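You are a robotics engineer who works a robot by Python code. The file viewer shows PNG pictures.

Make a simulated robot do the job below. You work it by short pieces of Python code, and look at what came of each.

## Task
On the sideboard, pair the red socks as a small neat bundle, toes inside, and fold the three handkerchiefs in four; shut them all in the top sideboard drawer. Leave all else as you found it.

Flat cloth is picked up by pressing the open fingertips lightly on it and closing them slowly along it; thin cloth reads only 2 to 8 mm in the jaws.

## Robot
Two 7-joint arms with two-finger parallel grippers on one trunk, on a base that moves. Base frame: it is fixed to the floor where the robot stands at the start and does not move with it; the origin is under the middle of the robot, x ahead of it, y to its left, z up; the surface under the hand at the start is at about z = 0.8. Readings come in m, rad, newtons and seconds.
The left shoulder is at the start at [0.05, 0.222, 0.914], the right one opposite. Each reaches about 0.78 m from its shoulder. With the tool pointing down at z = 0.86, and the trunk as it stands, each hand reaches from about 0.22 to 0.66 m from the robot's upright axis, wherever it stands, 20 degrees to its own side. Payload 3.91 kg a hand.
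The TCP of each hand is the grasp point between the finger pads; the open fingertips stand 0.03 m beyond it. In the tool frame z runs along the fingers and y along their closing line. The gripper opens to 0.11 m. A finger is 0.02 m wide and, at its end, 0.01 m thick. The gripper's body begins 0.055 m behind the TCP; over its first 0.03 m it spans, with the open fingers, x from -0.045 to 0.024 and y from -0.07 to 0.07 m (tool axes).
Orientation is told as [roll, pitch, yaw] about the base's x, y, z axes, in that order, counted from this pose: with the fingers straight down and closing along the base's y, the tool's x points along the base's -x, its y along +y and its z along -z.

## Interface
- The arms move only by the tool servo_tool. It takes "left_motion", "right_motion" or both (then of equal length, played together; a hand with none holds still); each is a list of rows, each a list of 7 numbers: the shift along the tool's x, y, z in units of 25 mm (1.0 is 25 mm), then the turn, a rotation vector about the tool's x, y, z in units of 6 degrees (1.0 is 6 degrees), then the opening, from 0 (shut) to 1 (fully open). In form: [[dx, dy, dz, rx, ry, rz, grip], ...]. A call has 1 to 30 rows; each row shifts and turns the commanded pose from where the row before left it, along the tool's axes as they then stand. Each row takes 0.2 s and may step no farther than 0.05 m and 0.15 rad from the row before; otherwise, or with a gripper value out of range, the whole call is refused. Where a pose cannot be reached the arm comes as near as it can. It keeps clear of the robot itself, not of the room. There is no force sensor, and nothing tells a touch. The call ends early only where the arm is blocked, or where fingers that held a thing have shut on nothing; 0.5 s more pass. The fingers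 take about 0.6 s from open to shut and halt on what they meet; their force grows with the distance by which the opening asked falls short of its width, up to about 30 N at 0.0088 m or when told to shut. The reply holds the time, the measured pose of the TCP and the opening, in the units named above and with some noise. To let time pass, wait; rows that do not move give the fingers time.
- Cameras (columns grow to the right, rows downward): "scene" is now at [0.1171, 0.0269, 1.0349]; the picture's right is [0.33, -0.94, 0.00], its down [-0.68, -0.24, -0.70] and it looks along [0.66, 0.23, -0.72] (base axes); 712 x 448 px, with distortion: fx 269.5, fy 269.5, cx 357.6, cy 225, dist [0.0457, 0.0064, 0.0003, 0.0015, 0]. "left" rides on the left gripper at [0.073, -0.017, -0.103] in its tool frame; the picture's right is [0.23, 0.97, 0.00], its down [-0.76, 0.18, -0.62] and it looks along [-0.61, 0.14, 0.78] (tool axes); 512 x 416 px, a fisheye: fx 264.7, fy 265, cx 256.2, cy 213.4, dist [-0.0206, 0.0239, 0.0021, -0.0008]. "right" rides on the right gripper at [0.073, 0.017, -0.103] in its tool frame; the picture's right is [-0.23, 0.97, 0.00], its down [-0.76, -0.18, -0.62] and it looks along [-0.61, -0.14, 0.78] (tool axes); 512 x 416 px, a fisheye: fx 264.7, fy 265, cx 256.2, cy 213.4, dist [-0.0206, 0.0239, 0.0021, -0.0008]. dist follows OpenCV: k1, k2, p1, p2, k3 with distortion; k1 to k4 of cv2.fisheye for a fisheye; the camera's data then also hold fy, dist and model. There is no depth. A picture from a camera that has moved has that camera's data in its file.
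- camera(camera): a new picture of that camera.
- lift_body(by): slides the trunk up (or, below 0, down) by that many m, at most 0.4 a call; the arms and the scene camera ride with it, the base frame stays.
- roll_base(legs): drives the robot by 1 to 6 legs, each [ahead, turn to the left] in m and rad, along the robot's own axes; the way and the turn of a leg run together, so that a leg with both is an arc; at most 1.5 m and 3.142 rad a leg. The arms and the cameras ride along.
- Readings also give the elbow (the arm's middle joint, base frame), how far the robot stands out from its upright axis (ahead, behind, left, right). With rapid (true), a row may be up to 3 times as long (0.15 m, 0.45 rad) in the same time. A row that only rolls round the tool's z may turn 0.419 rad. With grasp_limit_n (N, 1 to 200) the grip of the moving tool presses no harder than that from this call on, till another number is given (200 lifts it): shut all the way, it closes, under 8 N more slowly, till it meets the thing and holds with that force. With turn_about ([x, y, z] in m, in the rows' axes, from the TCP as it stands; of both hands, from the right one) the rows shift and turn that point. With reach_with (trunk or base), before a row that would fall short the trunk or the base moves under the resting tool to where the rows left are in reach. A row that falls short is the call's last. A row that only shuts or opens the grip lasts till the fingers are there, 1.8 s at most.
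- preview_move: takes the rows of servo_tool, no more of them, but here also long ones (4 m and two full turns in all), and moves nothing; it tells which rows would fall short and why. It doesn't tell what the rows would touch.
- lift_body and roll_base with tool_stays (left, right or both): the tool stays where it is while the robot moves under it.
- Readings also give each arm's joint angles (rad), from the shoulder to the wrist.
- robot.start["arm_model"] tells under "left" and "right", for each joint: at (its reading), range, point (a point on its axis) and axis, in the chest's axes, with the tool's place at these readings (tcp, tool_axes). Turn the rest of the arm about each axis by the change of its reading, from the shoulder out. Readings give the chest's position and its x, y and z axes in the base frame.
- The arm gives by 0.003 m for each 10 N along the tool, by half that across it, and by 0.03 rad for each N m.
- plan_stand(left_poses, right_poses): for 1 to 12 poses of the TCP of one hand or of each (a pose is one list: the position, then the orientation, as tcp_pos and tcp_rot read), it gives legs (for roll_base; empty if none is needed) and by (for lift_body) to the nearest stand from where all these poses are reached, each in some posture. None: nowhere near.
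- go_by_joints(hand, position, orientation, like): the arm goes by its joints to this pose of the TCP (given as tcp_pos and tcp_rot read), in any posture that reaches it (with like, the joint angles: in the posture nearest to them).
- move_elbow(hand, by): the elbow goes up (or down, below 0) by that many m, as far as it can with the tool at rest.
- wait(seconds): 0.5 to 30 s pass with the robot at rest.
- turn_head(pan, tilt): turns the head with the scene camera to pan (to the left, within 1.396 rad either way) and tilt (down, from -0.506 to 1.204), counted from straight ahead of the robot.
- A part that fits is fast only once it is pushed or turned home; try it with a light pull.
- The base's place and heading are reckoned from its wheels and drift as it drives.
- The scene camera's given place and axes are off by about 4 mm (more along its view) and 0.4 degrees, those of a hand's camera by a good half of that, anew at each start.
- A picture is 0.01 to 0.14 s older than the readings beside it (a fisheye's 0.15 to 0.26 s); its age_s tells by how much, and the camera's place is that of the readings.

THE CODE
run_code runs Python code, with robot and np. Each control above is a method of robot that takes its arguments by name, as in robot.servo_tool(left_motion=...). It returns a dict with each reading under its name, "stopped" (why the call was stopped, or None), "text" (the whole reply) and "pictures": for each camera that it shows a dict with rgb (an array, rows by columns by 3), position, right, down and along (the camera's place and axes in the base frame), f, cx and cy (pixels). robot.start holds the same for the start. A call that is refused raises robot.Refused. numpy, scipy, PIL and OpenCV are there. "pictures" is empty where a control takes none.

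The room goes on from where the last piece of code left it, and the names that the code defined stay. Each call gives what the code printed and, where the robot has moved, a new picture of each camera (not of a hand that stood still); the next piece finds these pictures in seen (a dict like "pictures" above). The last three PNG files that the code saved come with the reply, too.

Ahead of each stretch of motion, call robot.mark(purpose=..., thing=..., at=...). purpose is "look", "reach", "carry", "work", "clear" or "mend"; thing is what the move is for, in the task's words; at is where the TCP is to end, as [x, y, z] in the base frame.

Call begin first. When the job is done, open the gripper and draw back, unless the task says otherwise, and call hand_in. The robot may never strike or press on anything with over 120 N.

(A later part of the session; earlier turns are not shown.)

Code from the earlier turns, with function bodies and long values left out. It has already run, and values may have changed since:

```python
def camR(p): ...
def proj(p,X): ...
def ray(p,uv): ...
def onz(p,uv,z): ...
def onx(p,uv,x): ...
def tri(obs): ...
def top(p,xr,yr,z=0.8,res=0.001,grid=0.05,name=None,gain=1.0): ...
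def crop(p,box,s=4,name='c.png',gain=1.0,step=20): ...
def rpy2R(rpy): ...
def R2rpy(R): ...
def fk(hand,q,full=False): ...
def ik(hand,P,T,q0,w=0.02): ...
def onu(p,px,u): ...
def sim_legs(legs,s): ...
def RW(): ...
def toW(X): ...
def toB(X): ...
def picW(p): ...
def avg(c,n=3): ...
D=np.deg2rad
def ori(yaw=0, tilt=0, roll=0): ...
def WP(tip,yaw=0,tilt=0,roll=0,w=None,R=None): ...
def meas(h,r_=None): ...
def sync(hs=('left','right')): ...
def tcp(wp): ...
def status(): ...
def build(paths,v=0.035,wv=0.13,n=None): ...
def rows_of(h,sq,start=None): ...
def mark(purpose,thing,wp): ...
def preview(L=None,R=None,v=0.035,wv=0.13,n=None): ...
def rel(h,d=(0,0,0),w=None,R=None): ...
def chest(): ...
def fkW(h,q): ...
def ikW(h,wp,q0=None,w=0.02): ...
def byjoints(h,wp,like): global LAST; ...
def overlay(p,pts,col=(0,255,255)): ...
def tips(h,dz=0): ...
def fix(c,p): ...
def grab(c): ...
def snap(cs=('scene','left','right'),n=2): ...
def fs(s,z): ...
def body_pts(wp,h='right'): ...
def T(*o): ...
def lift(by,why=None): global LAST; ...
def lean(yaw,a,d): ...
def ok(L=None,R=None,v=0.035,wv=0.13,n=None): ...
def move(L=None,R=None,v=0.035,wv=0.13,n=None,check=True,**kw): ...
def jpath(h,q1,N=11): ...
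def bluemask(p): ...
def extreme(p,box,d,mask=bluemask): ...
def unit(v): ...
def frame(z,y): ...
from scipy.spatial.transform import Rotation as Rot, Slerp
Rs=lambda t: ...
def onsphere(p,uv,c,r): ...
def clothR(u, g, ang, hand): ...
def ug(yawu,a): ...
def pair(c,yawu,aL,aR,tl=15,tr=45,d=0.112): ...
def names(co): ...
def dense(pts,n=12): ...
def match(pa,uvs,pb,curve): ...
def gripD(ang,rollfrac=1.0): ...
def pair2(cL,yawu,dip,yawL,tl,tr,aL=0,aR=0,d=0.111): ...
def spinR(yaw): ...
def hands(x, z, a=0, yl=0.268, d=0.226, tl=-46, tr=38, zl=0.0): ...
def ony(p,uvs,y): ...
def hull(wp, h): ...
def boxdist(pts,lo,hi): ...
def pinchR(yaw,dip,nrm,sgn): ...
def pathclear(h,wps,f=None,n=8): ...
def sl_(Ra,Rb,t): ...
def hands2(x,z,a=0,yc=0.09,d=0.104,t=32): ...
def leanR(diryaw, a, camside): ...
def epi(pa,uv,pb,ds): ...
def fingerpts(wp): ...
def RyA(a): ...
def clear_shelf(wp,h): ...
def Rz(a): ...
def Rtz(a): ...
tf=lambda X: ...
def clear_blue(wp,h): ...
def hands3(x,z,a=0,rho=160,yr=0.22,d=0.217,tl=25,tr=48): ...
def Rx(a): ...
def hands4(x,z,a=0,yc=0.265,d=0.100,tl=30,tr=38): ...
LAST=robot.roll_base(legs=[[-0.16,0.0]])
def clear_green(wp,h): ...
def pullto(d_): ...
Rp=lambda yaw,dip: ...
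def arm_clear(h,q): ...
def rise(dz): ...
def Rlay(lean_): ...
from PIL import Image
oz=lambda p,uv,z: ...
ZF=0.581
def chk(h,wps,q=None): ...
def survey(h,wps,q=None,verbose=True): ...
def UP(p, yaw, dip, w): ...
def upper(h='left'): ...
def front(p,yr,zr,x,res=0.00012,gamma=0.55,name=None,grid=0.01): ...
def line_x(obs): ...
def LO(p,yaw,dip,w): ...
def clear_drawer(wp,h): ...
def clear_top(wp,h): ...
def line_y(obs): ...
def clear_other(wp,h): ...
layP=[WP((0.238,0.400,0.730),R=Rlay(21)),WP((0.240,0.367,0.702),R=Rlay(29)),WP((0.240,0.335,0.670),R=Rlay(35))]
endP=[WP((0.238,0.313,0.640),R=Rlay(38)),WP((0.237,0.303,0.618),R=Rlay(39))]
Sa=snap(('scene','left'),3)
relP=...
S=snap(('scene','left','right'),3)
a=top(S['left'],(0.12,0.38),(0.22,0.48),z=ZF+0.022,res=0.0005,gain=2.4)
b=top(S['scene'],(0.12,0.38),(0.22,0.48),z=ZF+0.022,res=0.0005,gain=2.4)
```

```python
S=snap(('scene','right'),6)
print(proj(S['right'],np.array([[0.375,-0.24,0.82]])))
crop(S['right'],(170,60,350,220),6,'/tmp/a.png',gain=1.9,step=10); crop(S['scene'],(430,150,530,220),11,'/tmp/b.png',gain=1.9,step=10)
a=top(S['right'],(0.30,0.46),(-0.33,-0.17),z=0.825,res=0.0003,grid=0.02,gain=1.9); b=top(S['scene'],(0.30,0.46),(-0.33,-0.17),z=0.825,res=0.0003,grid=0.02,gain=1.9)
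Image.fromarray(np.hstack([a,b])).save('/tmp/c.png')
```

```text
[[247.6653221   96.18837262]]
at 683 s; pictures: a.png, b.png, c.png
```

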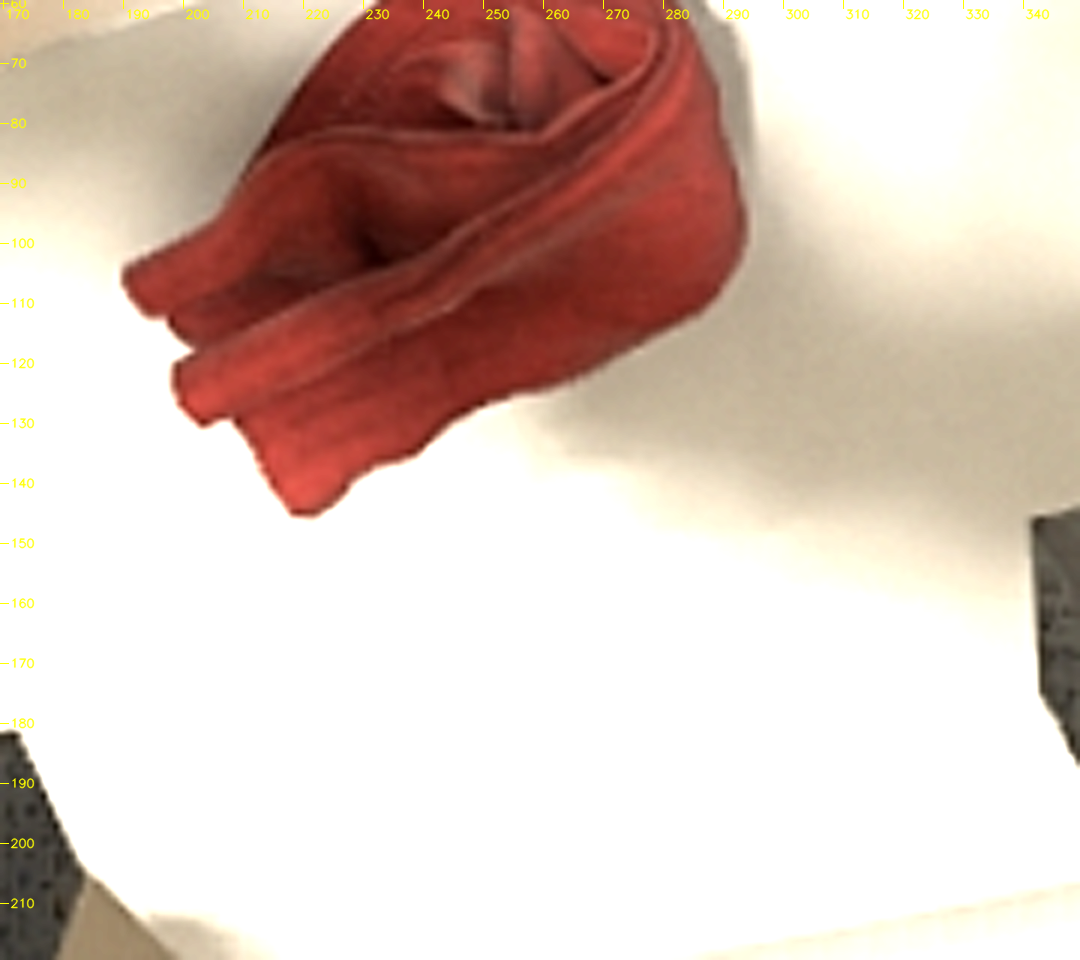

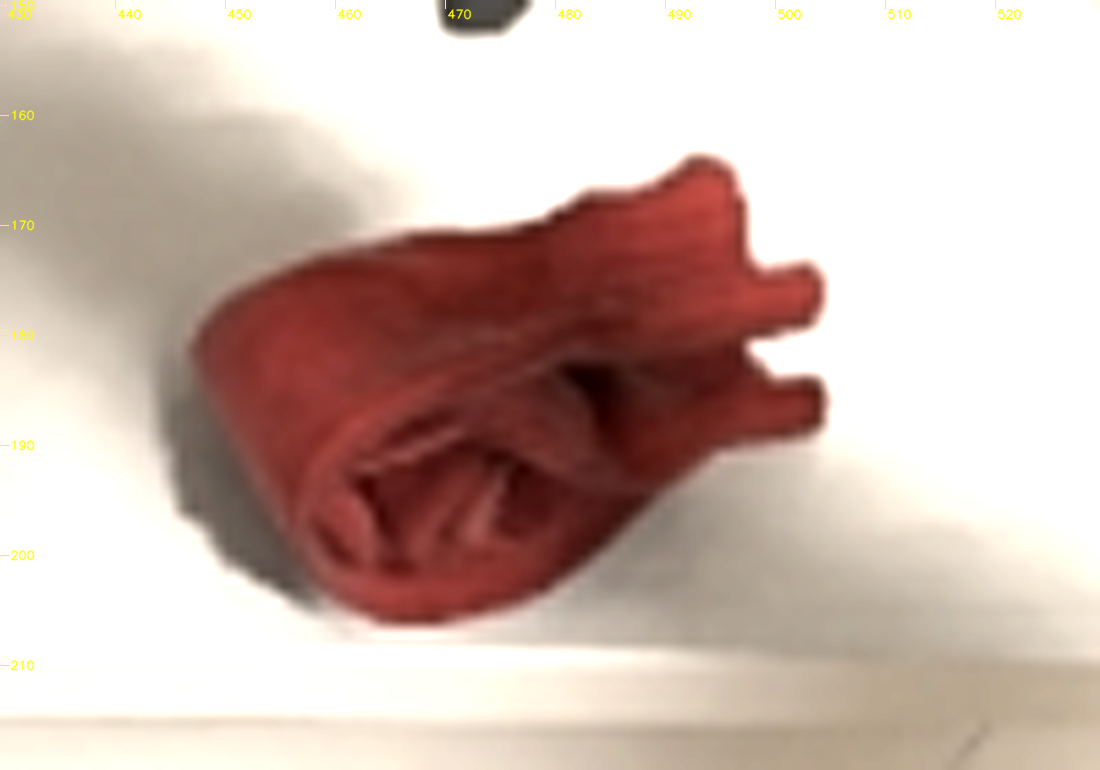

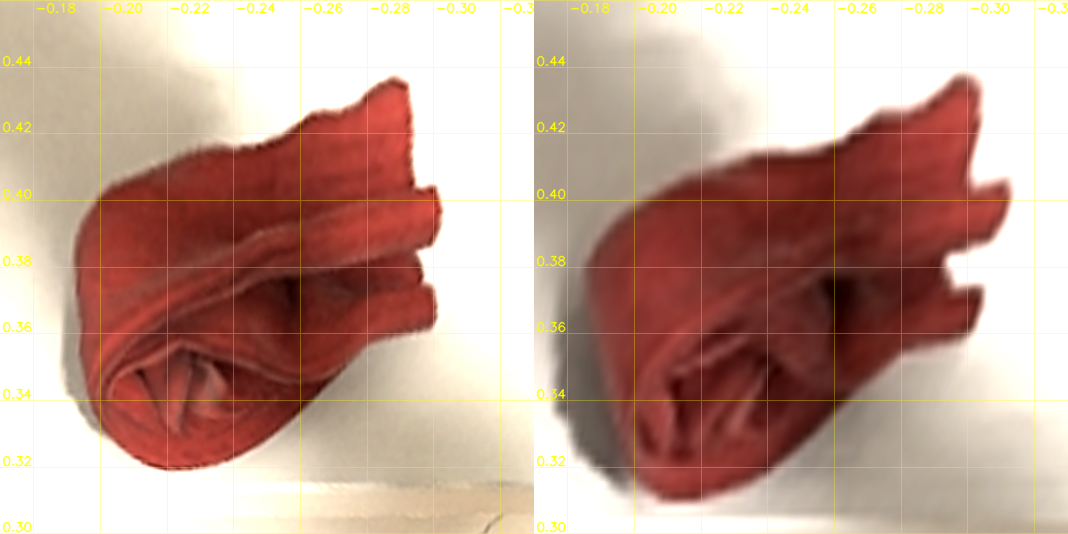

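```python
Rc_,Sc=S['right'],S['scene']
for a,b in [((219,145),(493,163.8)),((198.5,124),(504.3,176)),((190,105.5),(504.5,186)),((231,101),(483,184)),((270,73),(461.5,192.5)),((253,80.5),(473,189.5))]:
    T((Rc_,a),(Sc,b))
def seg_clear(pts,dz=0):
    el=pts[3]+[0,0,dz]; wr=pts[5]+[0,0,dz]; seg=np.array([el+(wr-el)*f for f in np.linspace(0,1,15)])
    b=min(boxdist(seg,(0.080,0.043,0.53),(0.104,0.522,0.770)).min(),boxdist(seg,(0.08,0.066,0.53),(0.45,0.082,0.75)).min(),boxdist(seg,(0.08,0.479,0.53),(0.45,0.495,0.75)).min(),boxdist(seg,(0.322,-0.42,0.772),(0.75,1.0,0.80)).min())
    return round(float(b-0.055),3)
def survey2(h,wps,dz=0,q=None):
    q=np.array(LAST[h+'_joint angles']) if q is None else q
    for w_ in wps:
        w2=dict(w_); w2['w']=w2['w'] if w2['w'] is not None else 0.04
        w3=dict(w2); w3['tip']=w2['tip']-[0,0,dz]
        r=ikW(h,w3,q); q=np.array(r[0]); P_,T_,pts=fkW(h,q)
        print(w2['tip'].round(3),'q',q.round(2),'res',np.round(r[1:],4),'arm',seg_clear(pts,dz),'drawer',round(float(clear_drawer(w2,h)),3),'top',round(float(clear_top(w2,h)),3),'minz',round(float(hull(w2,h)[:,2].min()),3),'el',(pts[3]+[0,0,dz]).round(2))
    return q
def Rput(yaw,tiltx,leany=0): return (Rot.from_euler('y',-D(tiltx))*Rot.from_euler('x',D(leany))).as_matrix()@ori(yaw,0,0)
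pick=WP((0.372,-0.229,0.805),R=ori(12,5),w=0.085)
q1=survey2('right',[WP((0.365,-0.234,0.87),R=ori(12,8),w=0.11),pick,WP((0.36,-0.21,0.89),R=ori(5,12),w=0.04)])
for dz in (-0.06,-0.10,-0.14):
    print(dz); survey2('right',[WP((0.29,0.0,0.89),R=Rput(-45,25)),WP((0.27,0.15,0.80),R=Rput(-85,28)),WP((0.285,0.165,0.68),R=Rput(-85,33)),WP((0.30,0.165,0.605),R=Rput(-85,35))],dz,q1)
```

```text
[ 0.4151 -0.2847  0.8438] [0.0003 0.0003]
[ 0.3668 -0.2902  0.8546] [0.0001 0.0001]
[ 0.3548 -0.2951  0.8374] [0.0006 0.0006]
[ 0.3666 -0.2565  0.8318] [0.0003 0.0003]
[ 0.3503 -0.212   0.822 ] [0. 0.]
[ 0.3444 -0.2291  0.8376] [0.0001 0.0001]
[ 0.365 -0.234  0.87 ] q [ 1.04  0.73 -0.96  1.56  1.11 -1.66  0.47] res [0.     0.0001] arm 0.222 drawer 0.264 top 0.069 minz 0.869 el [ 0.11 -0.41  1.03]
[ 0.372 -0.229  0.805] q [ 0.98  0.65 -1.02  1.4   1.06 -1.56  0.41] res [0. 0.] arm 0.168 drawer 0.248 top 0.004 minz 0.804 el [ 0.11 -0.39  1.01]
[ 0.36 -0.21  0.89] q [ 1.04  0.71 -0.94  1.68  1.05 -1.69  0.69] res [0. 0.] arm 0.235 drawer 0.283 top 0.088 minz 0.888 el [ 0.11 -0.4   1.03]
-0.06
[0.29 0.   0.89] q [ 1.13  0.2  -1.09  1.88  0.76 -1.98  2.11] res [0.     0.0002] arm 0.171 drawer 0.15 top 0.095 minz 0.878 el [ 0.17 -0.26  0.96]
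[0.27 0.15 0.8 ] q [ 0.94 -0.26 -1.25  1.42  0.35 -1.8   2.82] res [0.     0.0001] arm 0.137 drawer 0.066 top 0.029 minz 0.786 el [ 0.12 -0.13  0.92]
[0.285 0.165 0.68 ] q [ 0.8  -0.3  -1.42  1.09  0.18 -1.43  2.9 ] res [0. 0.] arm 0.054 drawer 0.016 top 0.022 minz 0.663 el [ 0.09 -0.11  0.89]
[0.3   0.165 0.605] q [ 0.75 -0.37 -1.52  0.76  0.13 -1.14  2.97] res [0.0029 0.0119] arm 0.005 drawer 0.016 top 0.017 minz 0.587 el [ 0.08 -0.09  0.88]
-0.1
[0.29 0.   0.89] q [ 1.29  0.21 -1.12  1.87  0.93 -1.98  2.17] res [0.     0.0002] arm 0.164 drawer 0.15 top 0.095 minz 0.878 el [ 0.18 -0.26  0.97]
[0.27 0.15 0.8 ] q [ 1.09 -0.25 -1.28  1.45  0.52 -1.84  2.9 ] res [0.     0.0001] arm 0.139 drawer 0.066 top 0.029 minz 0.786 el [ 0.15 -0.13  0.92]
[0.285 0.165 0.68 ] q [ 0.94 -0.27 -1.49  1.2   0.34 -1.52  2.97] res [0. 0.] arm 0.053 drawer 0.016 top 0.022 minz 0.663 el [ 0.12 -0.12  0.88]
[0.3   0.165 0.605] q [ 0.82 -0.33 -1.53  0.91  0.21 -1.27  2.97] res [0. 0.] arm 0.0 drawer 0.016 top 0.017 minz 0.587 el [ 0.09 -0.1   0.85]
-0.14
[0.29 0.   0.89] q [ 1.43  0.21 -1.13  1.84  1.07 -1.98  2.2 ] res [0.     0.0002] arm 0.161 drawer 0.15 top 0.095 minz 0.878 el [ 0.19 -0.26  0.97]
[0.27 0.15 0.8 ] q [ 1.24 -0.25 -1.29  1.46  0.68 -1.87  2.95] res [0.     0.0001] arm 0.14 drawer 0.066 top 0.029 minz 0.786 el [ 0.16 -0.13  0.91]
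[0.285 0.165 0.68 ] q [ 1.02 -0.26 -1.47  1.28  0.41 -1.6   2.97] res [0.     0.0001] arm 0.047 drawer 0.016 top 0.022 minz 0.663 el [ 0.13 -0.12  0.86]
[0.3   0.165 0.605] q [ 0.89 -0.3  -1.52  1.06  0.27 -1.39  2.97] res [0. 0.] arm -0.008 drawer 0.016 top 0.017 minz 0.587 el [ 0.11 -0.11  0.83]
at 683 s; pictures: none, as the robot has not moved
```

```python
print(LAST['stands out'],LAST['robot x, y, heading'])
c0,Rc0=chest()
def moved(wp,turn,dz):
    # the pose as the unmoved robot would see it
    Rt=Rot.from_euler('z',D(turn)).as_matrix(); o=np.array([c0[0],c0[1],0])
    return dict(tip=Rt.T@(wp['tip']-o-[0,0,dz])+o,R=Rt.T@wp['R'],w=wp['w'])
def back(P,turn,dz):
    Rt=Rot.from_euler('z',D(turn)).as_matrix(); o=np.array([c0[0],c0[1],0]); return (np.array(P)-o)@Rt.T+o+[0,0,dz]
def Rput(yaw,lean): return ori(yaw,0,lean)
def evalput(tip,yaw,lean,turn,dz,q0=(0.9,-0.1,-1.3,1.3,0.4,-1.5,2.2),w=0.05):
    wp=WP(tip,R=Rput(yaw,lean),w=w); r=ikW('right',moved(wp,turn,dz),q0); q=np.array(r[0]); pts=back(fkW('right',q)[2],turn,dz)
    return dict(q=q.round(2),res=round(float(r[1]),4),arm=seg_clear(pts),dr=round(float(clear_drawer(wp,'right')),3),top=round(float(clear_top(wp,'right')),3),el=pts[3].round(2),minz=round(float(hull(wp,'right')[:,2].min()),3))
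for turn,dz in ((0,-0.07),(0,-0.11),(15,-0.03),(22,0),(30,0)):
    for yaw,lean,tip in ((-50,25,(0.28,0.195,0.603)),(-65,28,(0.30,0.18,0.604)),(-80,32,(0.31,0.17,0.605))):
        print(turn,dz,yaw,lean,evalput(tip,yaw,lean,turn,dz))
```

```text
[0.49, 0.29, 0.5, 0.52] [0.05, -0.2138, 0.246]
0 -0.07 -50 25 {'q': array([ 0.74, -0.29, -1.32,  0.87,  0.43, -1.01,  2.11]), 'res': 0.0, 'arm': 0.009, 'dr': -0.015, 'top': 0.012, 'el': array([ 0.08, -0.12,  0.87]), 'minz': 0.588}
0 -0.07 -65 28 {'q': array([ 0.73, -0.29, -1.32,  0.86,  0.28, -1.04,  2.42]), 'res': 0.0, 'arm': 0.006, 'dr': -0.013, 'top': 0.003, 'el': array([ 0.08, -0.12,  0.87]), 'minz': 0.588}
0 -0.07 -80 32 {'q': array([ 0.72, -0.34, -1.34,  0.8 ,  0.12, -1.09,  2.75]), 'res': 0.0, 'arm': 0.005, 'dr': 0.004, 'top': 0.001, 'el': array([ 0.08, -0.1 ,  0.87]), 'minz': 0.586}
0 -0.11 -50 25 {'q': array([ 0.78, -0.25, -1.3 ,  1.03,  0.45, -1.14,  2.14]), 'res': 0.0, 'arm': 0.004, 'dr': -0.015, 'top': 0.012, 'el': array([ 0.1 , -0.13,  0.83]), 'minz': 0.588}
0 -0.11 -65 28 {'q': array([ 0.76, -0.25, -1.29,  1.02,  0.3 , -1.17,  2.42]), 'res': 0.0, 'arm': 0.0, 'dr': -0.013, 'top': 0.003, 'el': array([ 0.09, -0.13,  0.83]), 'minz': 0.588}
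0 -0.11 -80 32 {'q': array([ 0.75, -0.3 , -1.31,  0.97,  0.14, -1.23,  2.72]), 'res': 0.0, 'arm': -0.004, 'dr': 0.004, 'top': 0.001, 'el': array([ 0.09, -0.11,  0.83]), 'minz': 0.586}
15 -0.03 -50 25 {'q': array([ 0.67, -0.01, -1.27,  1.06,  0.36, -1.  ,  2.3 ]), 'res': 0.0, 'arm': 0.011, 'dr': -0.015, 'top': 0.012, 'el': array([ 0.13, -0.13,  0.88]), 'minz': 0.588}
15 -0.03 -65 28 {'q': array([ 0.65, -0.02, -1.25,  1.04,  0.2 , -1.05,  2.59]), 'res': 0.0, 'arm': 0.007, 'dr': -0.013, 'top': 0.003, 'el': array([ 0.12, -0.13,  0.88]), 'minz': 0.588}
15 -0.03 -80 32 {'q': array([ 0.64, -0.07, -1.26,  0.98,  0.05, -1.13,  2.9 ]), 'res': 0.0, 'arm': 0.006, 'dr': 0.004, 'top': 0.001, 'el': array([ 0.11, -0.11,  0.88]), 'minz': 0.586}
22 0 -50 25 {'q': array([ 0.62,  0.1 , -1.24,  1.07,  0.32, -0.95,  2.38]), 'res': 0.0, 'arm': 0.013, 'dr': -0.015, 'top': 0.012, 'el': array([ 0.14, -0.13,  0.9 ]), 'minz': 0.588}
22 0 -65 28 {'q': array([ 0.59,  0.08, -1.21,  1.05,  0.16, -1.01,  2.67]), 'res': 0.0, 'arm': 0.01, 'dr': -0.013, 'top': 0.003, 'el': array([ 0.13, -0.12,  0.9 ]), 'minz': 0.588}
22 0 -80 32 {'q': array([ 0.58,  0.02, -1.2 ,  0.99, -0.  , -1.1 ,  2.97]), 'res': 0.0, 'arm': 0.009, 'dr': 0.004, 'top': 0.001, 'el': array([ 0.12, -0.11,  0.9 ]), 'minz': 0.586}
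30 0 -50 25 {'q': array([ 0.56,  0.26, -1.19,  1.23,  0.28, -0.99,  2.48]), 'res': 0.0, 'arm': 0.013, 'dr': -0.015, 'top': 0.012, 'el': array([ 0.17, -0.13,  0.9 ]), 'minz': 0.588}
30 0 -65 28 {'q': array([ 0.53,  0.24, -1.15,  1.22,  0.13, -1.07,  2.75]), 'res': 0.0, 'arm': 0.009, 'dr': -0.013, 'top': 0.003, 'el': array([ 0.16, -0.13,  0.89]), 'minz': 0.588}
30 0 -80 32 {'q': array([ 0.47,  0.16, -1.04,  1.16, -0.07, -1.17,  2.97]), 'res': 0.0, 'arm': 0.007, 'dr': 0.004, 'top': 0.001, 'el': array([ 0.14, -0.12,  0.88]), 'minz': 0.586}
at 683 s; pictures: none, as the robot has not moved
```

```python
def survey3(h,wps,turn,dz=0,q=None):
    q=np.array(LAST[h+'_joint angles']) if q is None else q
    for w_ in wps:
        w2=dict(w_); w2['w']=w2['w'] if w2['w'] is not None else 0.04
        r=ikW(h,moved(w2,turn,dz),q); q=np.array(r[0]); pts=back(fkW(h,q)[2],turn,dz)
        print(w2['tip'].round(3),'q',q.round(2),'res',np.round(r[1:],4),'arm',seg_clear(pts),'drawer',round(float(clear_drawer(w2,h)),3),'top',round(float(clear_top(w2,h)),3),'minz',round(float(hull(w2,h)[:,2].min()),3),'el',pts[3].round(2))
    return q
for TURN in (18,22):
    print('TURN',TURN)
    parkL=WP((0.05,0.36,0.815),R=ori(-8,48),w=0.0)
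    ql=survey3('left',[WP((0.20,0.27,0.82),R=ori(-12,22,6),w=0.02),moved(parkL,TURN,0)],0)
    survey3('left',[parkL,WP((0.055,0.33,0.73),R=ori(-5,50),w=0),WP((0.2,0.315,0.72),R=ori(-3,53),w=0),WP((0.338,0.30,0.715),R=ori(0,55),w=0)],TURN,0,ql)
    liftR=WP((0.35,-0.19,0.885),R=ori(0,14),w=0.04)
    qr=survey3('right',[liftR],0,0,q1)
    print('after turn',back(liftR['tip'],TURN,0).round(3))
    survey3('right',[WP((0.30,0.10,0.865),R=Rput(-40,15),w=0.04),WP((0.265,0.172,0.80),R=Rput(-78,24),w=0.04),WP((0.275,0.18,0.68),R=Rput(-78,27),w=0.04),WP((0.298,0.182,0.603),R=Rput(-78,28),w=0.04),WP((0.29,0.181,0.614),R=Rput(-78,28),w=0.09)],TURN,0,qr)
```

```text
TURN 18
[0.2  0.27 0.82] q [ 0.65  1.26 -1.08  2.35  0.74 -1.3   0.91] res [0.     0.0001] arm 0.198 drawer 0.095 top 0.113 minz 0.814 el [-0.05  0.5   1.06]
[0.152 0.277 0.815] q [ 0.6   1.69 -1.57  2.39 -0.44 -0.39  1.59] res [0.0001 0.0009] arm 0.151 drawer 0.053 top 0.162 minz 0.808 el [-0.13  0.52  1.15]
[0.05  0.36  0.815] q [ 0.6   1.69 -1.57  2.39 -0.45 -0.39  1.6 ] res [0. 0.] arm 0.217 drawer 0.052 top 0.265 minz 0.808 el [-0.29  0.5   1.15]
[0.055 0.33  0.73 ] q [ 0.43  1.37 -1.61  2.18 -0.78 -0.62  1.83] res [0.     0.0002] arm 0.163 drawer 0.018 top 0.263 minz 0.722 el [-0.25  0.5   1.07]
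[0.2   0.315 0.72 ] q [ 0.73  1.   -1.63  1.91 -0.37 -0.63  1.6 ] res [0.     0.0002] arm 0.044 drawer 0.0 top 0.125 minz 0.712 el [-0.16  0.49  1.01]
[0.338 0.3   0.715] q [ 0.91  0.63 -1.64  1.46 -0.14 -0.57  1.53] res [0.     0.0001] arm 0.034 drawer 0.037 top -0.002 minz 0.705 el [-0.05  0.44  0.98]
[ 0.35  -0.19   0.885] q [ 1.01  0.69 -0.96  1.75  0.99 -1.7   0.86] res [0. 0.] arm 0.232 drawer 0.262 top 0.083 minz 0.883 el [ 0.11 -0.4   1.02]
after turn [ 0.383 -0.023  0.885]
[0.3   0.1   0.865] q [ 0.81  0.3  -0.82  1.78  0.74 -1.83  2.  ] res [0.     0.0001] arm 0.146 drawer 0.107 top 0.066 minz 0.857 el [ 0.19 -0.19  0.95]
[0.265 0.172 0.8  ] q [ 0.67  0.01 -1.    1.61  0.19 -1.78  2.71] res [0.     0.0001] arm 0.137 drawer 0.084 top 0.031 minz 0.788 el [ 0.14 -0.12  0.91]
[0.275 0.18  0.68 ] q [ 0.57 -0.01 -1.11  1.28  0.06 -1.38  2.78] res [0. 0.] arm 0.068 drawer 0.019 top 0.015 minz 0.666 el [ 0.11 -0.12  0.9 ]
[0.298 0.182 0.603] q [ 0.59 -0.11 -1.14  0.86  0.02 -1.05  2.81] res [0. 0.] arm 0.019 drawer 0.013 top 0.013 minz 0.589 el [ 0.1  -0.09  0.9 ]
[0.29  0.181 0.614] q [ 0.57 -0.08 -1.14  0.95  0.02 -1.12  2.81] res [0. 0.] arm 0.025 drawer 0.012 top 0.002 minz 0.588 el [ 0.1 -0.1  0.9]
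TURN 22
[0.2  0.27 0.82] q [ 0.65  1.26 -1.08  2.35  0.74 -1.3   0.91] res [0.     0.0001] arm 0.198 drawer 0.095 top 0.113 minz 0.814 el [-0.05  0.5   1.06]
[0.171 0.255 0.815] q [ 0.48  1.6  -1.37  2.37 -0.19 -0.37  1.34] res [0.0001 0.0007] arm 0.144 drawer 0.065 top 0.143 minz 0.808 el [-0.11  0.52  1.13]
[0.05  0.36  0.815] q [ 0.48  1.6  -1.37  2.37 -0.2  -0.37  1.35] res [0. 0.] arm 0.217 drawer 0.052 top 0.265 minz 0.808 el [-0.31  0.5   1.13]
[0.055 0.33  0.73 ] q [ 0.26  1.31 -1.36  2.16 -0.62 -0.53  1.61] res [0.     0.0002] arm 0.163 drawer 0.018 top 0.263 minz 0.722 el [-0.29  0.49  1.05]
[0.2   0.315 0.72 ] q [ 0.62  0.92 -1.46  1.86 -0.23 -0.57  1.36] res [0.     0.0002] arm 0.044 drawer 0.0 top 0.125 minz 0.712 el [-0.18  0.47  0.98]
[0.338 0.3   0.715] q [ 0.83  0.53 -1.49  1.39 -0.05 -0.52  1.29] res [0.     0.0001] arm 0.033 drawer 0.037 top -0.002 minz 0.705 el [-0.07  0.42  0.96]
[ 0.35  -0.19   0.885] q [ 1.01  0.69 -0.96  1.75  0.99 -1.7   0.86] res [0. 0.] arm 0.232 drawer 0.262 top 0.083 minz 0.883 el [ 0.11 -0.4   1.02]
after turn [0.383 0.015 0.885]
[0.3   0.1   0.865] q [ 0.77  0.38 -0.78  1.85  0.75 -1.85  2.04] res [0.     0.0001] arm 0.137 drawer 0.107 top 0.066 minz 0.857 el [ 0.2  -0.19  0.95]
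[0.265 0.172 0.8  ] q [ 0.64  0.07 -0.97  1.68  0.19 -1.81  2.73] res [0.     0.0001] arm 0.136 drawer 0.084 top 0.031 minz 0.788 el [ 0.15 -0.12  0.91]
[0.275 0.18  0.68 ] q [ 0.54  0.06 -1.07  1.35  0.05 -1.42  2.81] res [0. 0.] arm 0.068 drawer 0.019 top 0.015 minz 0.666 el [ 0.12 -0.12  0.89]
[0.298 0.182 0.603] q [ 0.55 -0.03 -1.1   0.96  0.01 -1.1   2.84] res [0. 0.] arm 0.017 drawer 0.013 top 0.013 minz 0.589 el [ 0.11 -0.1   0.89]
[0.29  0.181 0.614] q [ 0.54 -0.   -1.1   1.05  0.01 -1.16  2.84] res [0. 0.] arm 0.024 drawer 0.012 top 0.002 minz 0.588 el [ 0.11 -0.11  0.89]
at 683 s; pictures: none, as the robot has not moved
```

```python
TURN=20
parkL=WP((0.05,0.36,0.818),R=ori(-8,48),w=0.0); parkL0=moved(parkL,TURN,0); parkL0['w']=0.012
Lw=[WP((0.20,0.27,0.822),R=ori(-14,24,7),w=0.025),parkL0]
Rw=[WP((0.365,-0.230,0.878),R=ori(11,10),w=0.102),WP((0.371,-0.228,0.832),R=ori(12,6),w=0.098)]
print(pathclear('left',Lw,clear_drawer),pathclear('left',Lw,clear_top),pathclear('right',Rw,clear_top))
mark('reach','red socks',WP((0.372,-0.225,0.805),R=ori(12,5)))
move(L=Lw,R=Rw,v=[0.03,0.012],wv=0.13)
Sa=snap(('scene','right'),3); crop(Sa['right'],(130,40,400,280),4,'/tmp/a.png',gain=1.8,step=10); crop(Sa['scene'],(410,130,550,240),8,'/tmp/b.png',gain=1.8,step=10)
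```

```text
[0.0928, 0.0577] [0.0828, 0.1171] [0.0763, 0.031]
left tip [0.1617 0.2645 0.8183] err(mm) [ 0.1 -1.6  0.3] rot err [-0.   0.1  0.1] w 0.0121 q [ 0.35  1.65 -1.28  2.39 -0.33 -0.39  1.49] elb [-0.12  0.52  1.15]
right tip [ 0.3714 -0.2284  0.8316] err(mm) [ 0.4 -0.4 -0.4] rot err [ 0.  -0.1  0.1] w 0.0995 q [ 1.01  0.68 -1.    1.46  1.08 -1.6   0.44] elb [ 0.11 -0.39  1.02]
chest [-0.16  -0.003  1.142] t 686.4 stopped None
at 687 s; pictures: scene, right, left, a.png, b.png
```

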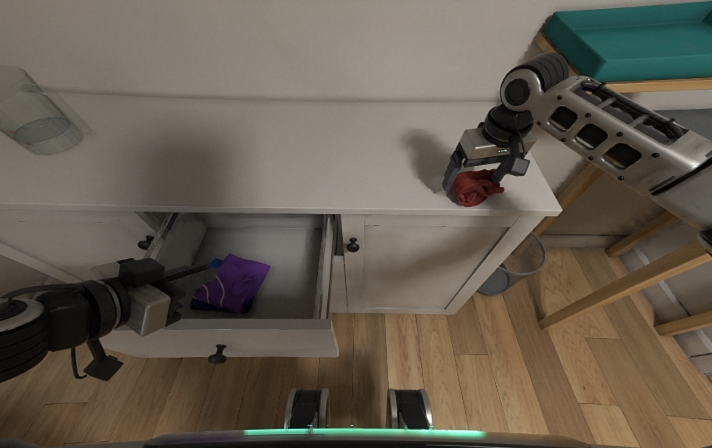

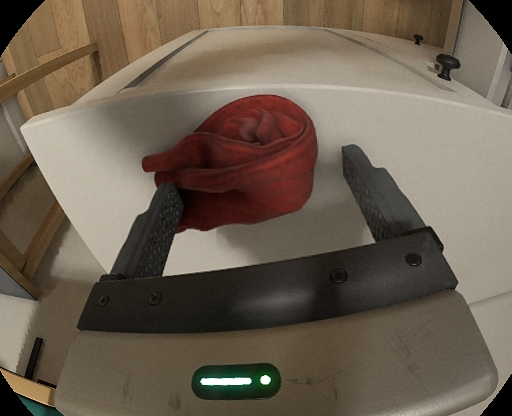

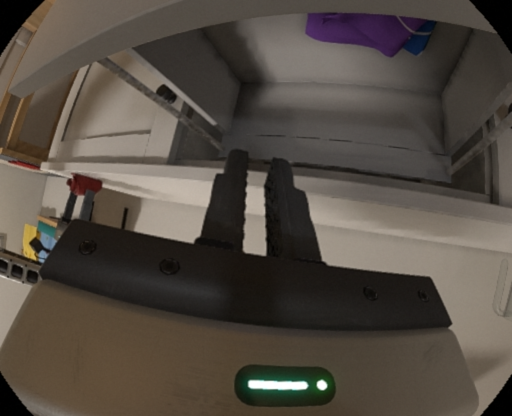

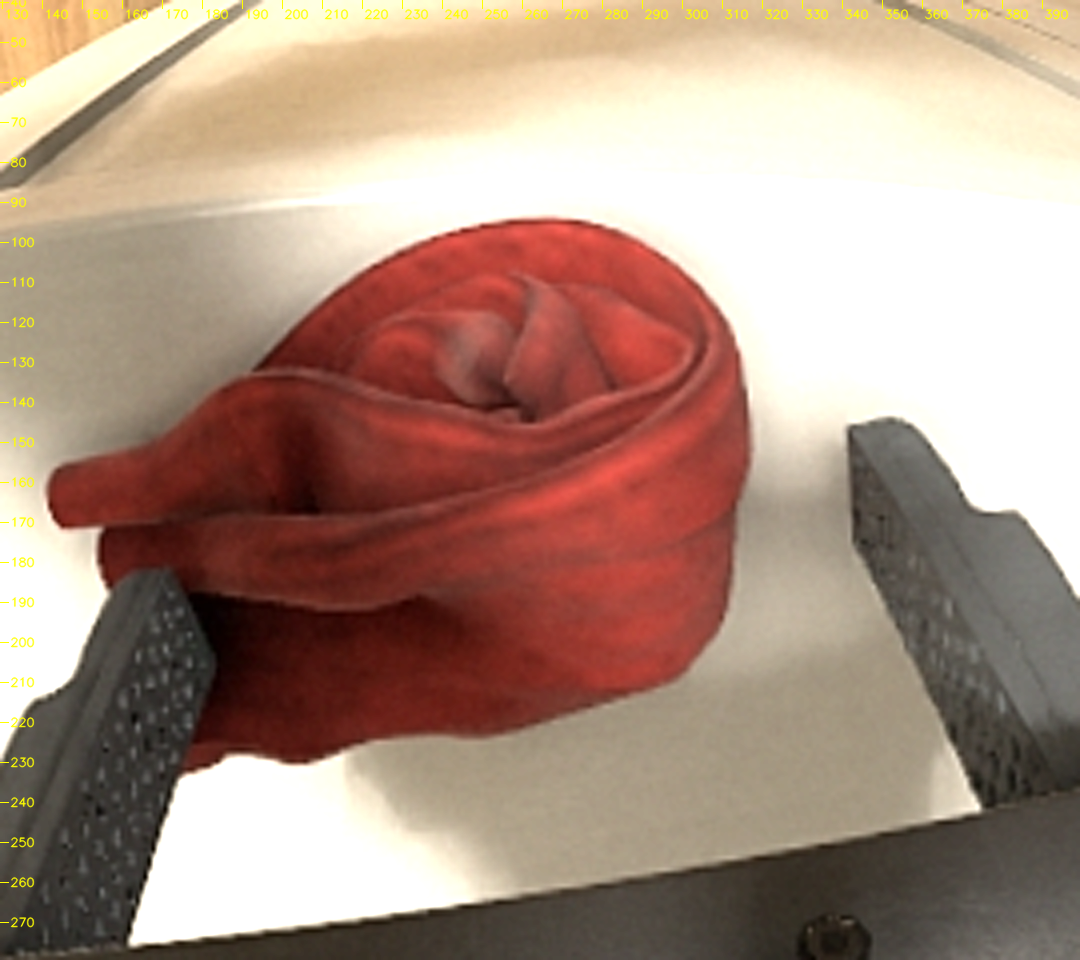

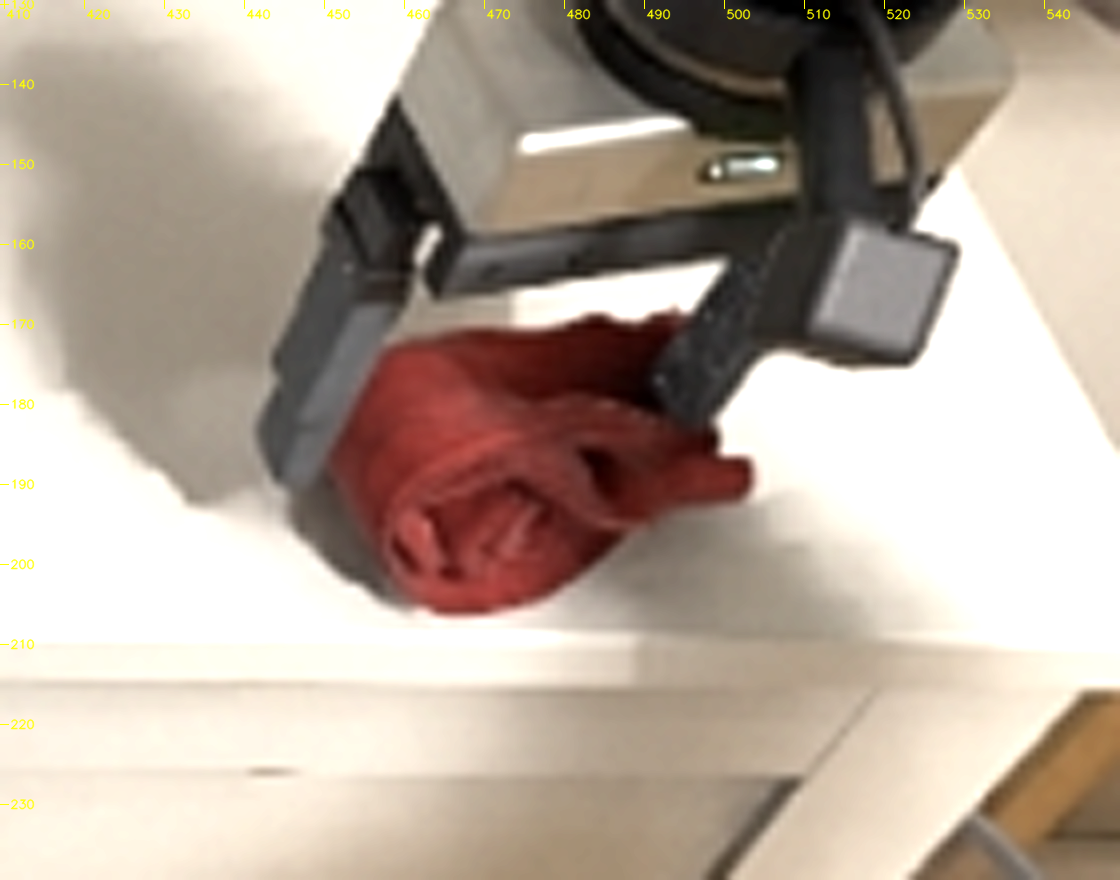

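```python
pk=WP((0.369,-0.2245,0.8065),R=ori(12,5),w=0.084)
move(R=[pk],v=0.008)
Sa=snap(('scene','right'),2); crop(Sa['right'],(130,40,400,280),4,'/tmp/a.png',gain=1.8,step=10); crop(Sa['scene'],(410,130,550,240),8,'/tmp/b.png',gain=1.8,step=10)
```

```text
left tip [0.1614 0.2647 0.8182] err(mm) [-0.1 -1.4  0.2] rot err [0.  0.1 0.2] w 0.0121 q [ 0.35  1.65 -1.28  2.39 -0.33 -0.39  1.49] elb [-0.12  0.52  1.15]
right tip [ 0.3709 -0.2253  0.8103] err(mm) [ 1.9 -0.8  3.8] rot err [-0.6 -0.5  0. ] w 0.0839 q [ 0.98  0.65 -1.02  1.42  1.04 -1.58  0.43] elb [ 0.11 -0.39  1.01]
chest [-0.161 -0.003  1.142] t 688.7 stopped None
at 689 s; pictures: scene, right, a.png, b.png
```

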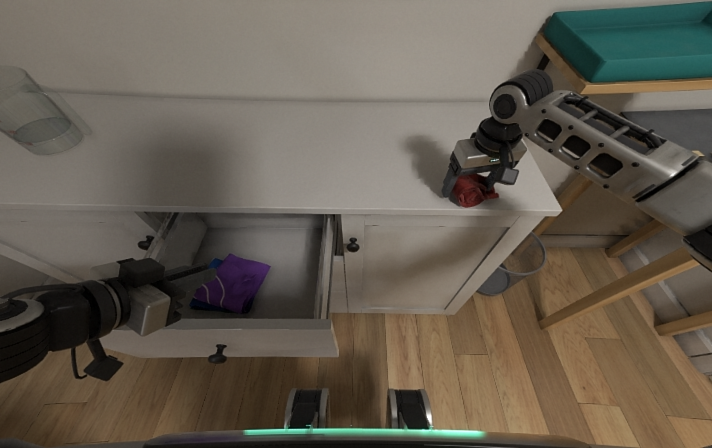

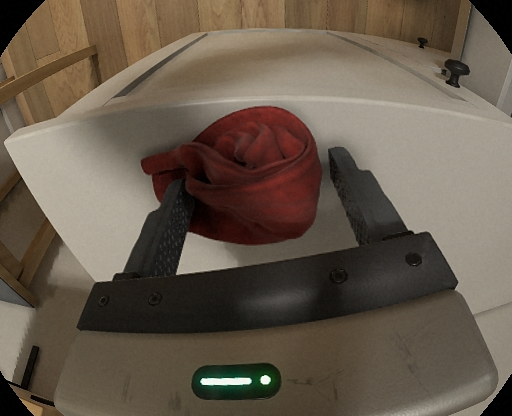

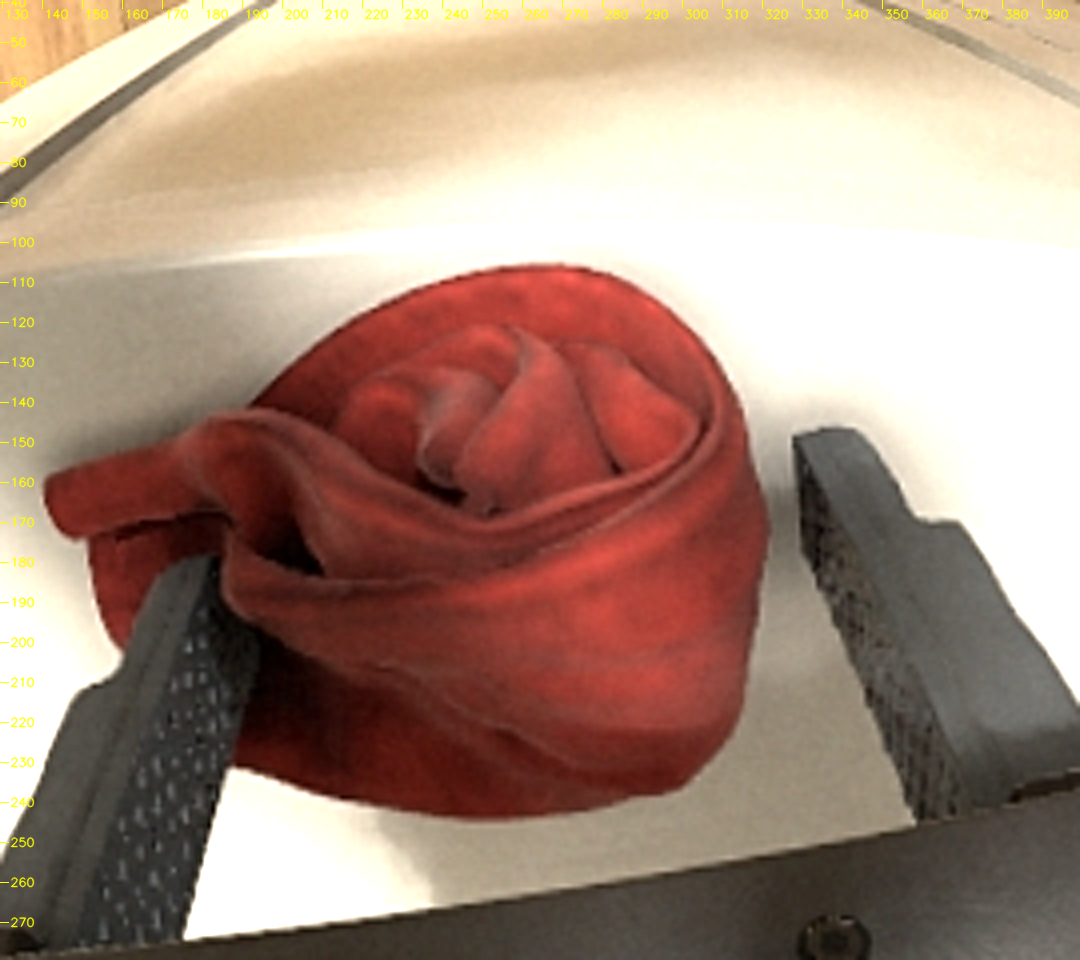

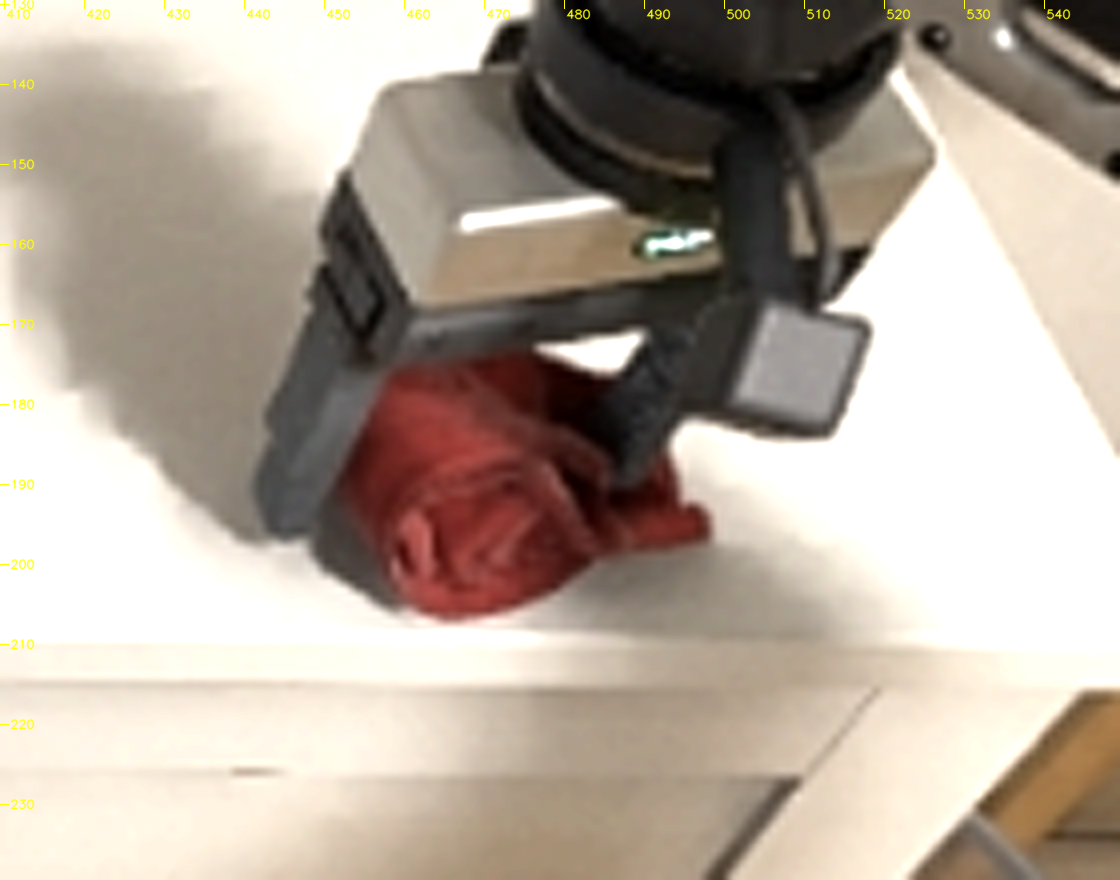

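```python
c1=WP((0.370,-0.2235,0.8095),R=ori(12,5),w=0.074); c2=WP((0.370,-0.2215,0.8095),R=ori(12,5),w=0.040); c3=WP((0.370,-0.2215,0.8095),R=ori(12,5),w=0.0)
move(R=[c1,c2,c3,c3],n=[1,4,4,2],grasp_limit_n=12)
Sa=snap(('scene','right'),2); crop(Sa['right'],(130,40,400,280),4,'/tmp/a.png',gain=1.8,step=10); crop(Sa['scene'],(410,130,550,240),8,'/tmp/b.png',gain=1.8,step=10)
```

```text
left tip [0.1614 0.2647 0.8184] err(mm) [-0.1 -1.4  0.4] rot err [0.  0.1 0.2] w 0.0121 q [ 0.35  1.65 -1.28  2.39 -0.33 -0.39  1.49] elb [-0.12  0.52  1.15]
right tip [ 0.3712 -0.2208  0.8126] err(mm) [1.2 0.7 3.1] rot err [-0.3 -0.3  0.1] w 0.0184 q [ 0.99  0.64 -1.01  1.42  1.04 -1.58  0.44] elb [ 0.11 -0.38  1.01]
chest [-0.161 -0.003  1.142] t 694.9 stopped None
at 695 s; pictures: scene, right, a.png, b.png
```

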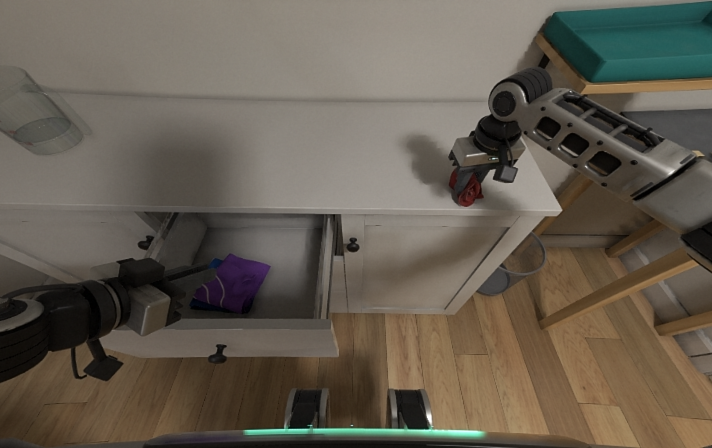

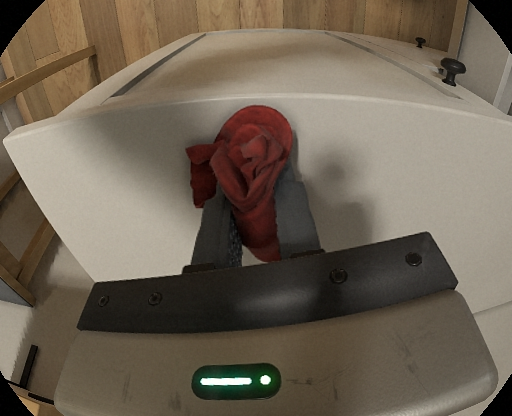

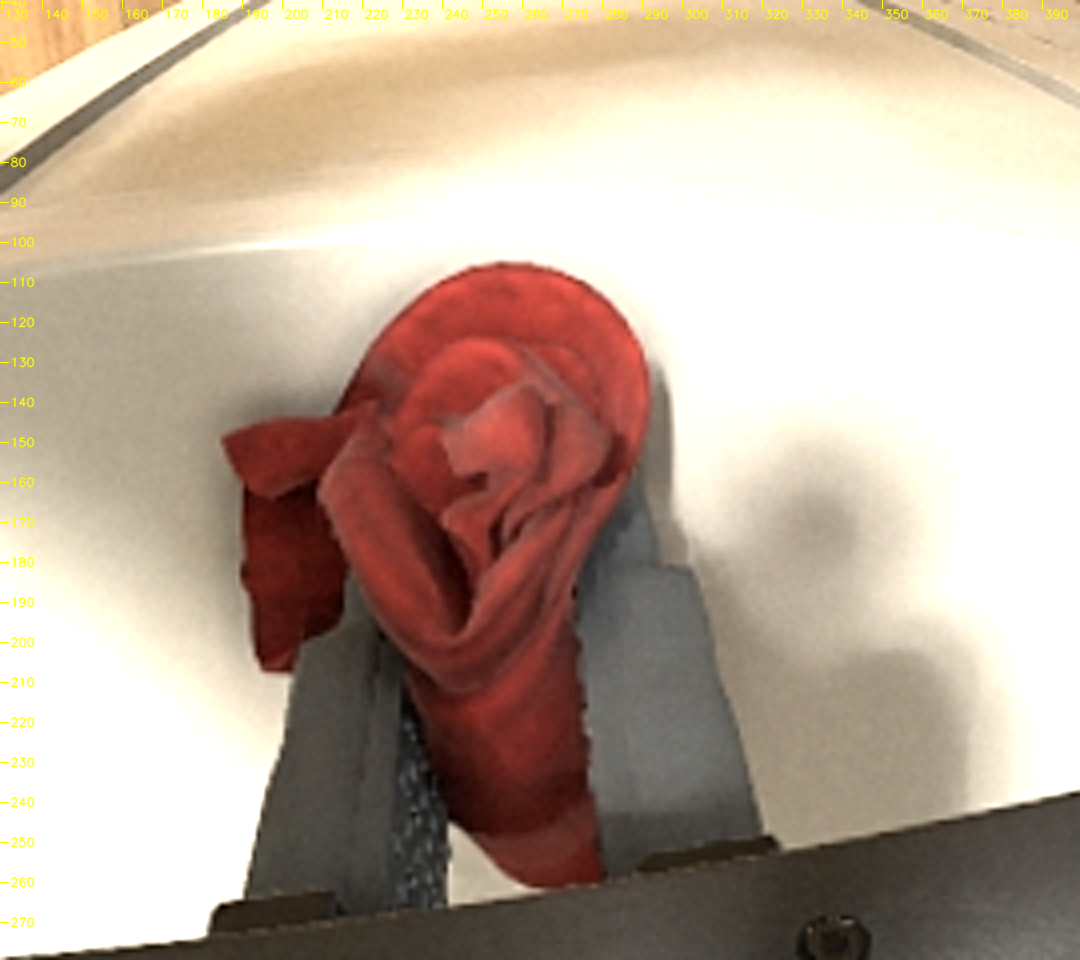

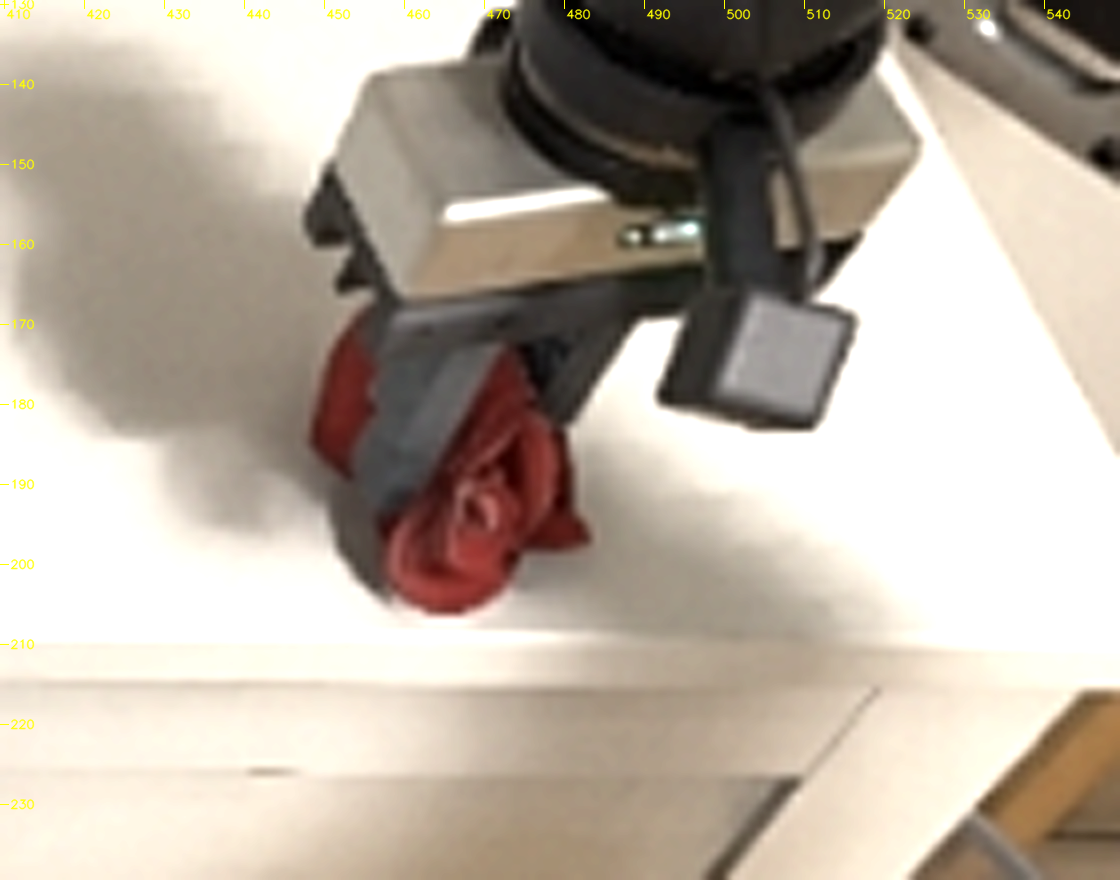

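```python
putR=WP((0.298,0.182,0.606),R=Rput(-78,28),w=0.0)
liftR=WP((0.352,-0.195,0.885),R=ori(0,14),w=0.0)
mark('carry','red socks',putR)
move(R=[WP((0.368,-0.219,0.835),R=ori(10,7),w=0.0),liftR],v=[0.012,0.025])
Sa=snap(('scene','right','left'),3); crop(Sa['right'],(130,40,400,280),4,'/tmp/a.png',gain=1.8,step=10); crop(Sa['scene'],(410,110,550,220),8,'/tmp/b.png',gain=1.8,step=10); crop(Sa['left'],(20,130,160,250),7,'/tmp/c.png',gain=1.8,step=10)
```

```text
left tip [0.1618 0.2645 0.8185] err(mm) [ 0.2 -1.6  0.5] rot err [0.  0.1 0.2] w 0.0121 q [ 0.35  1.66 -1.27  2.4  -0.32 -0.39  1.49] elb [-0.12  0.52  1.15]
right tip [ 0.3521 -0.1946  0.8852] err(mm) [0.1 0.4 0.2] rot err [ 0.2 -0.1  0.2] w 0.0158 q [ 1.02  0.7  -0.96  1.75  1.   -1.69  0.84] elb [ 0.11 -0.4   1.03]
chest [-0.16  -0.003  1.14 ] t 697.4 stopped None
at 699 s; pictures: scene, right, a.png, b.png, c.png
```

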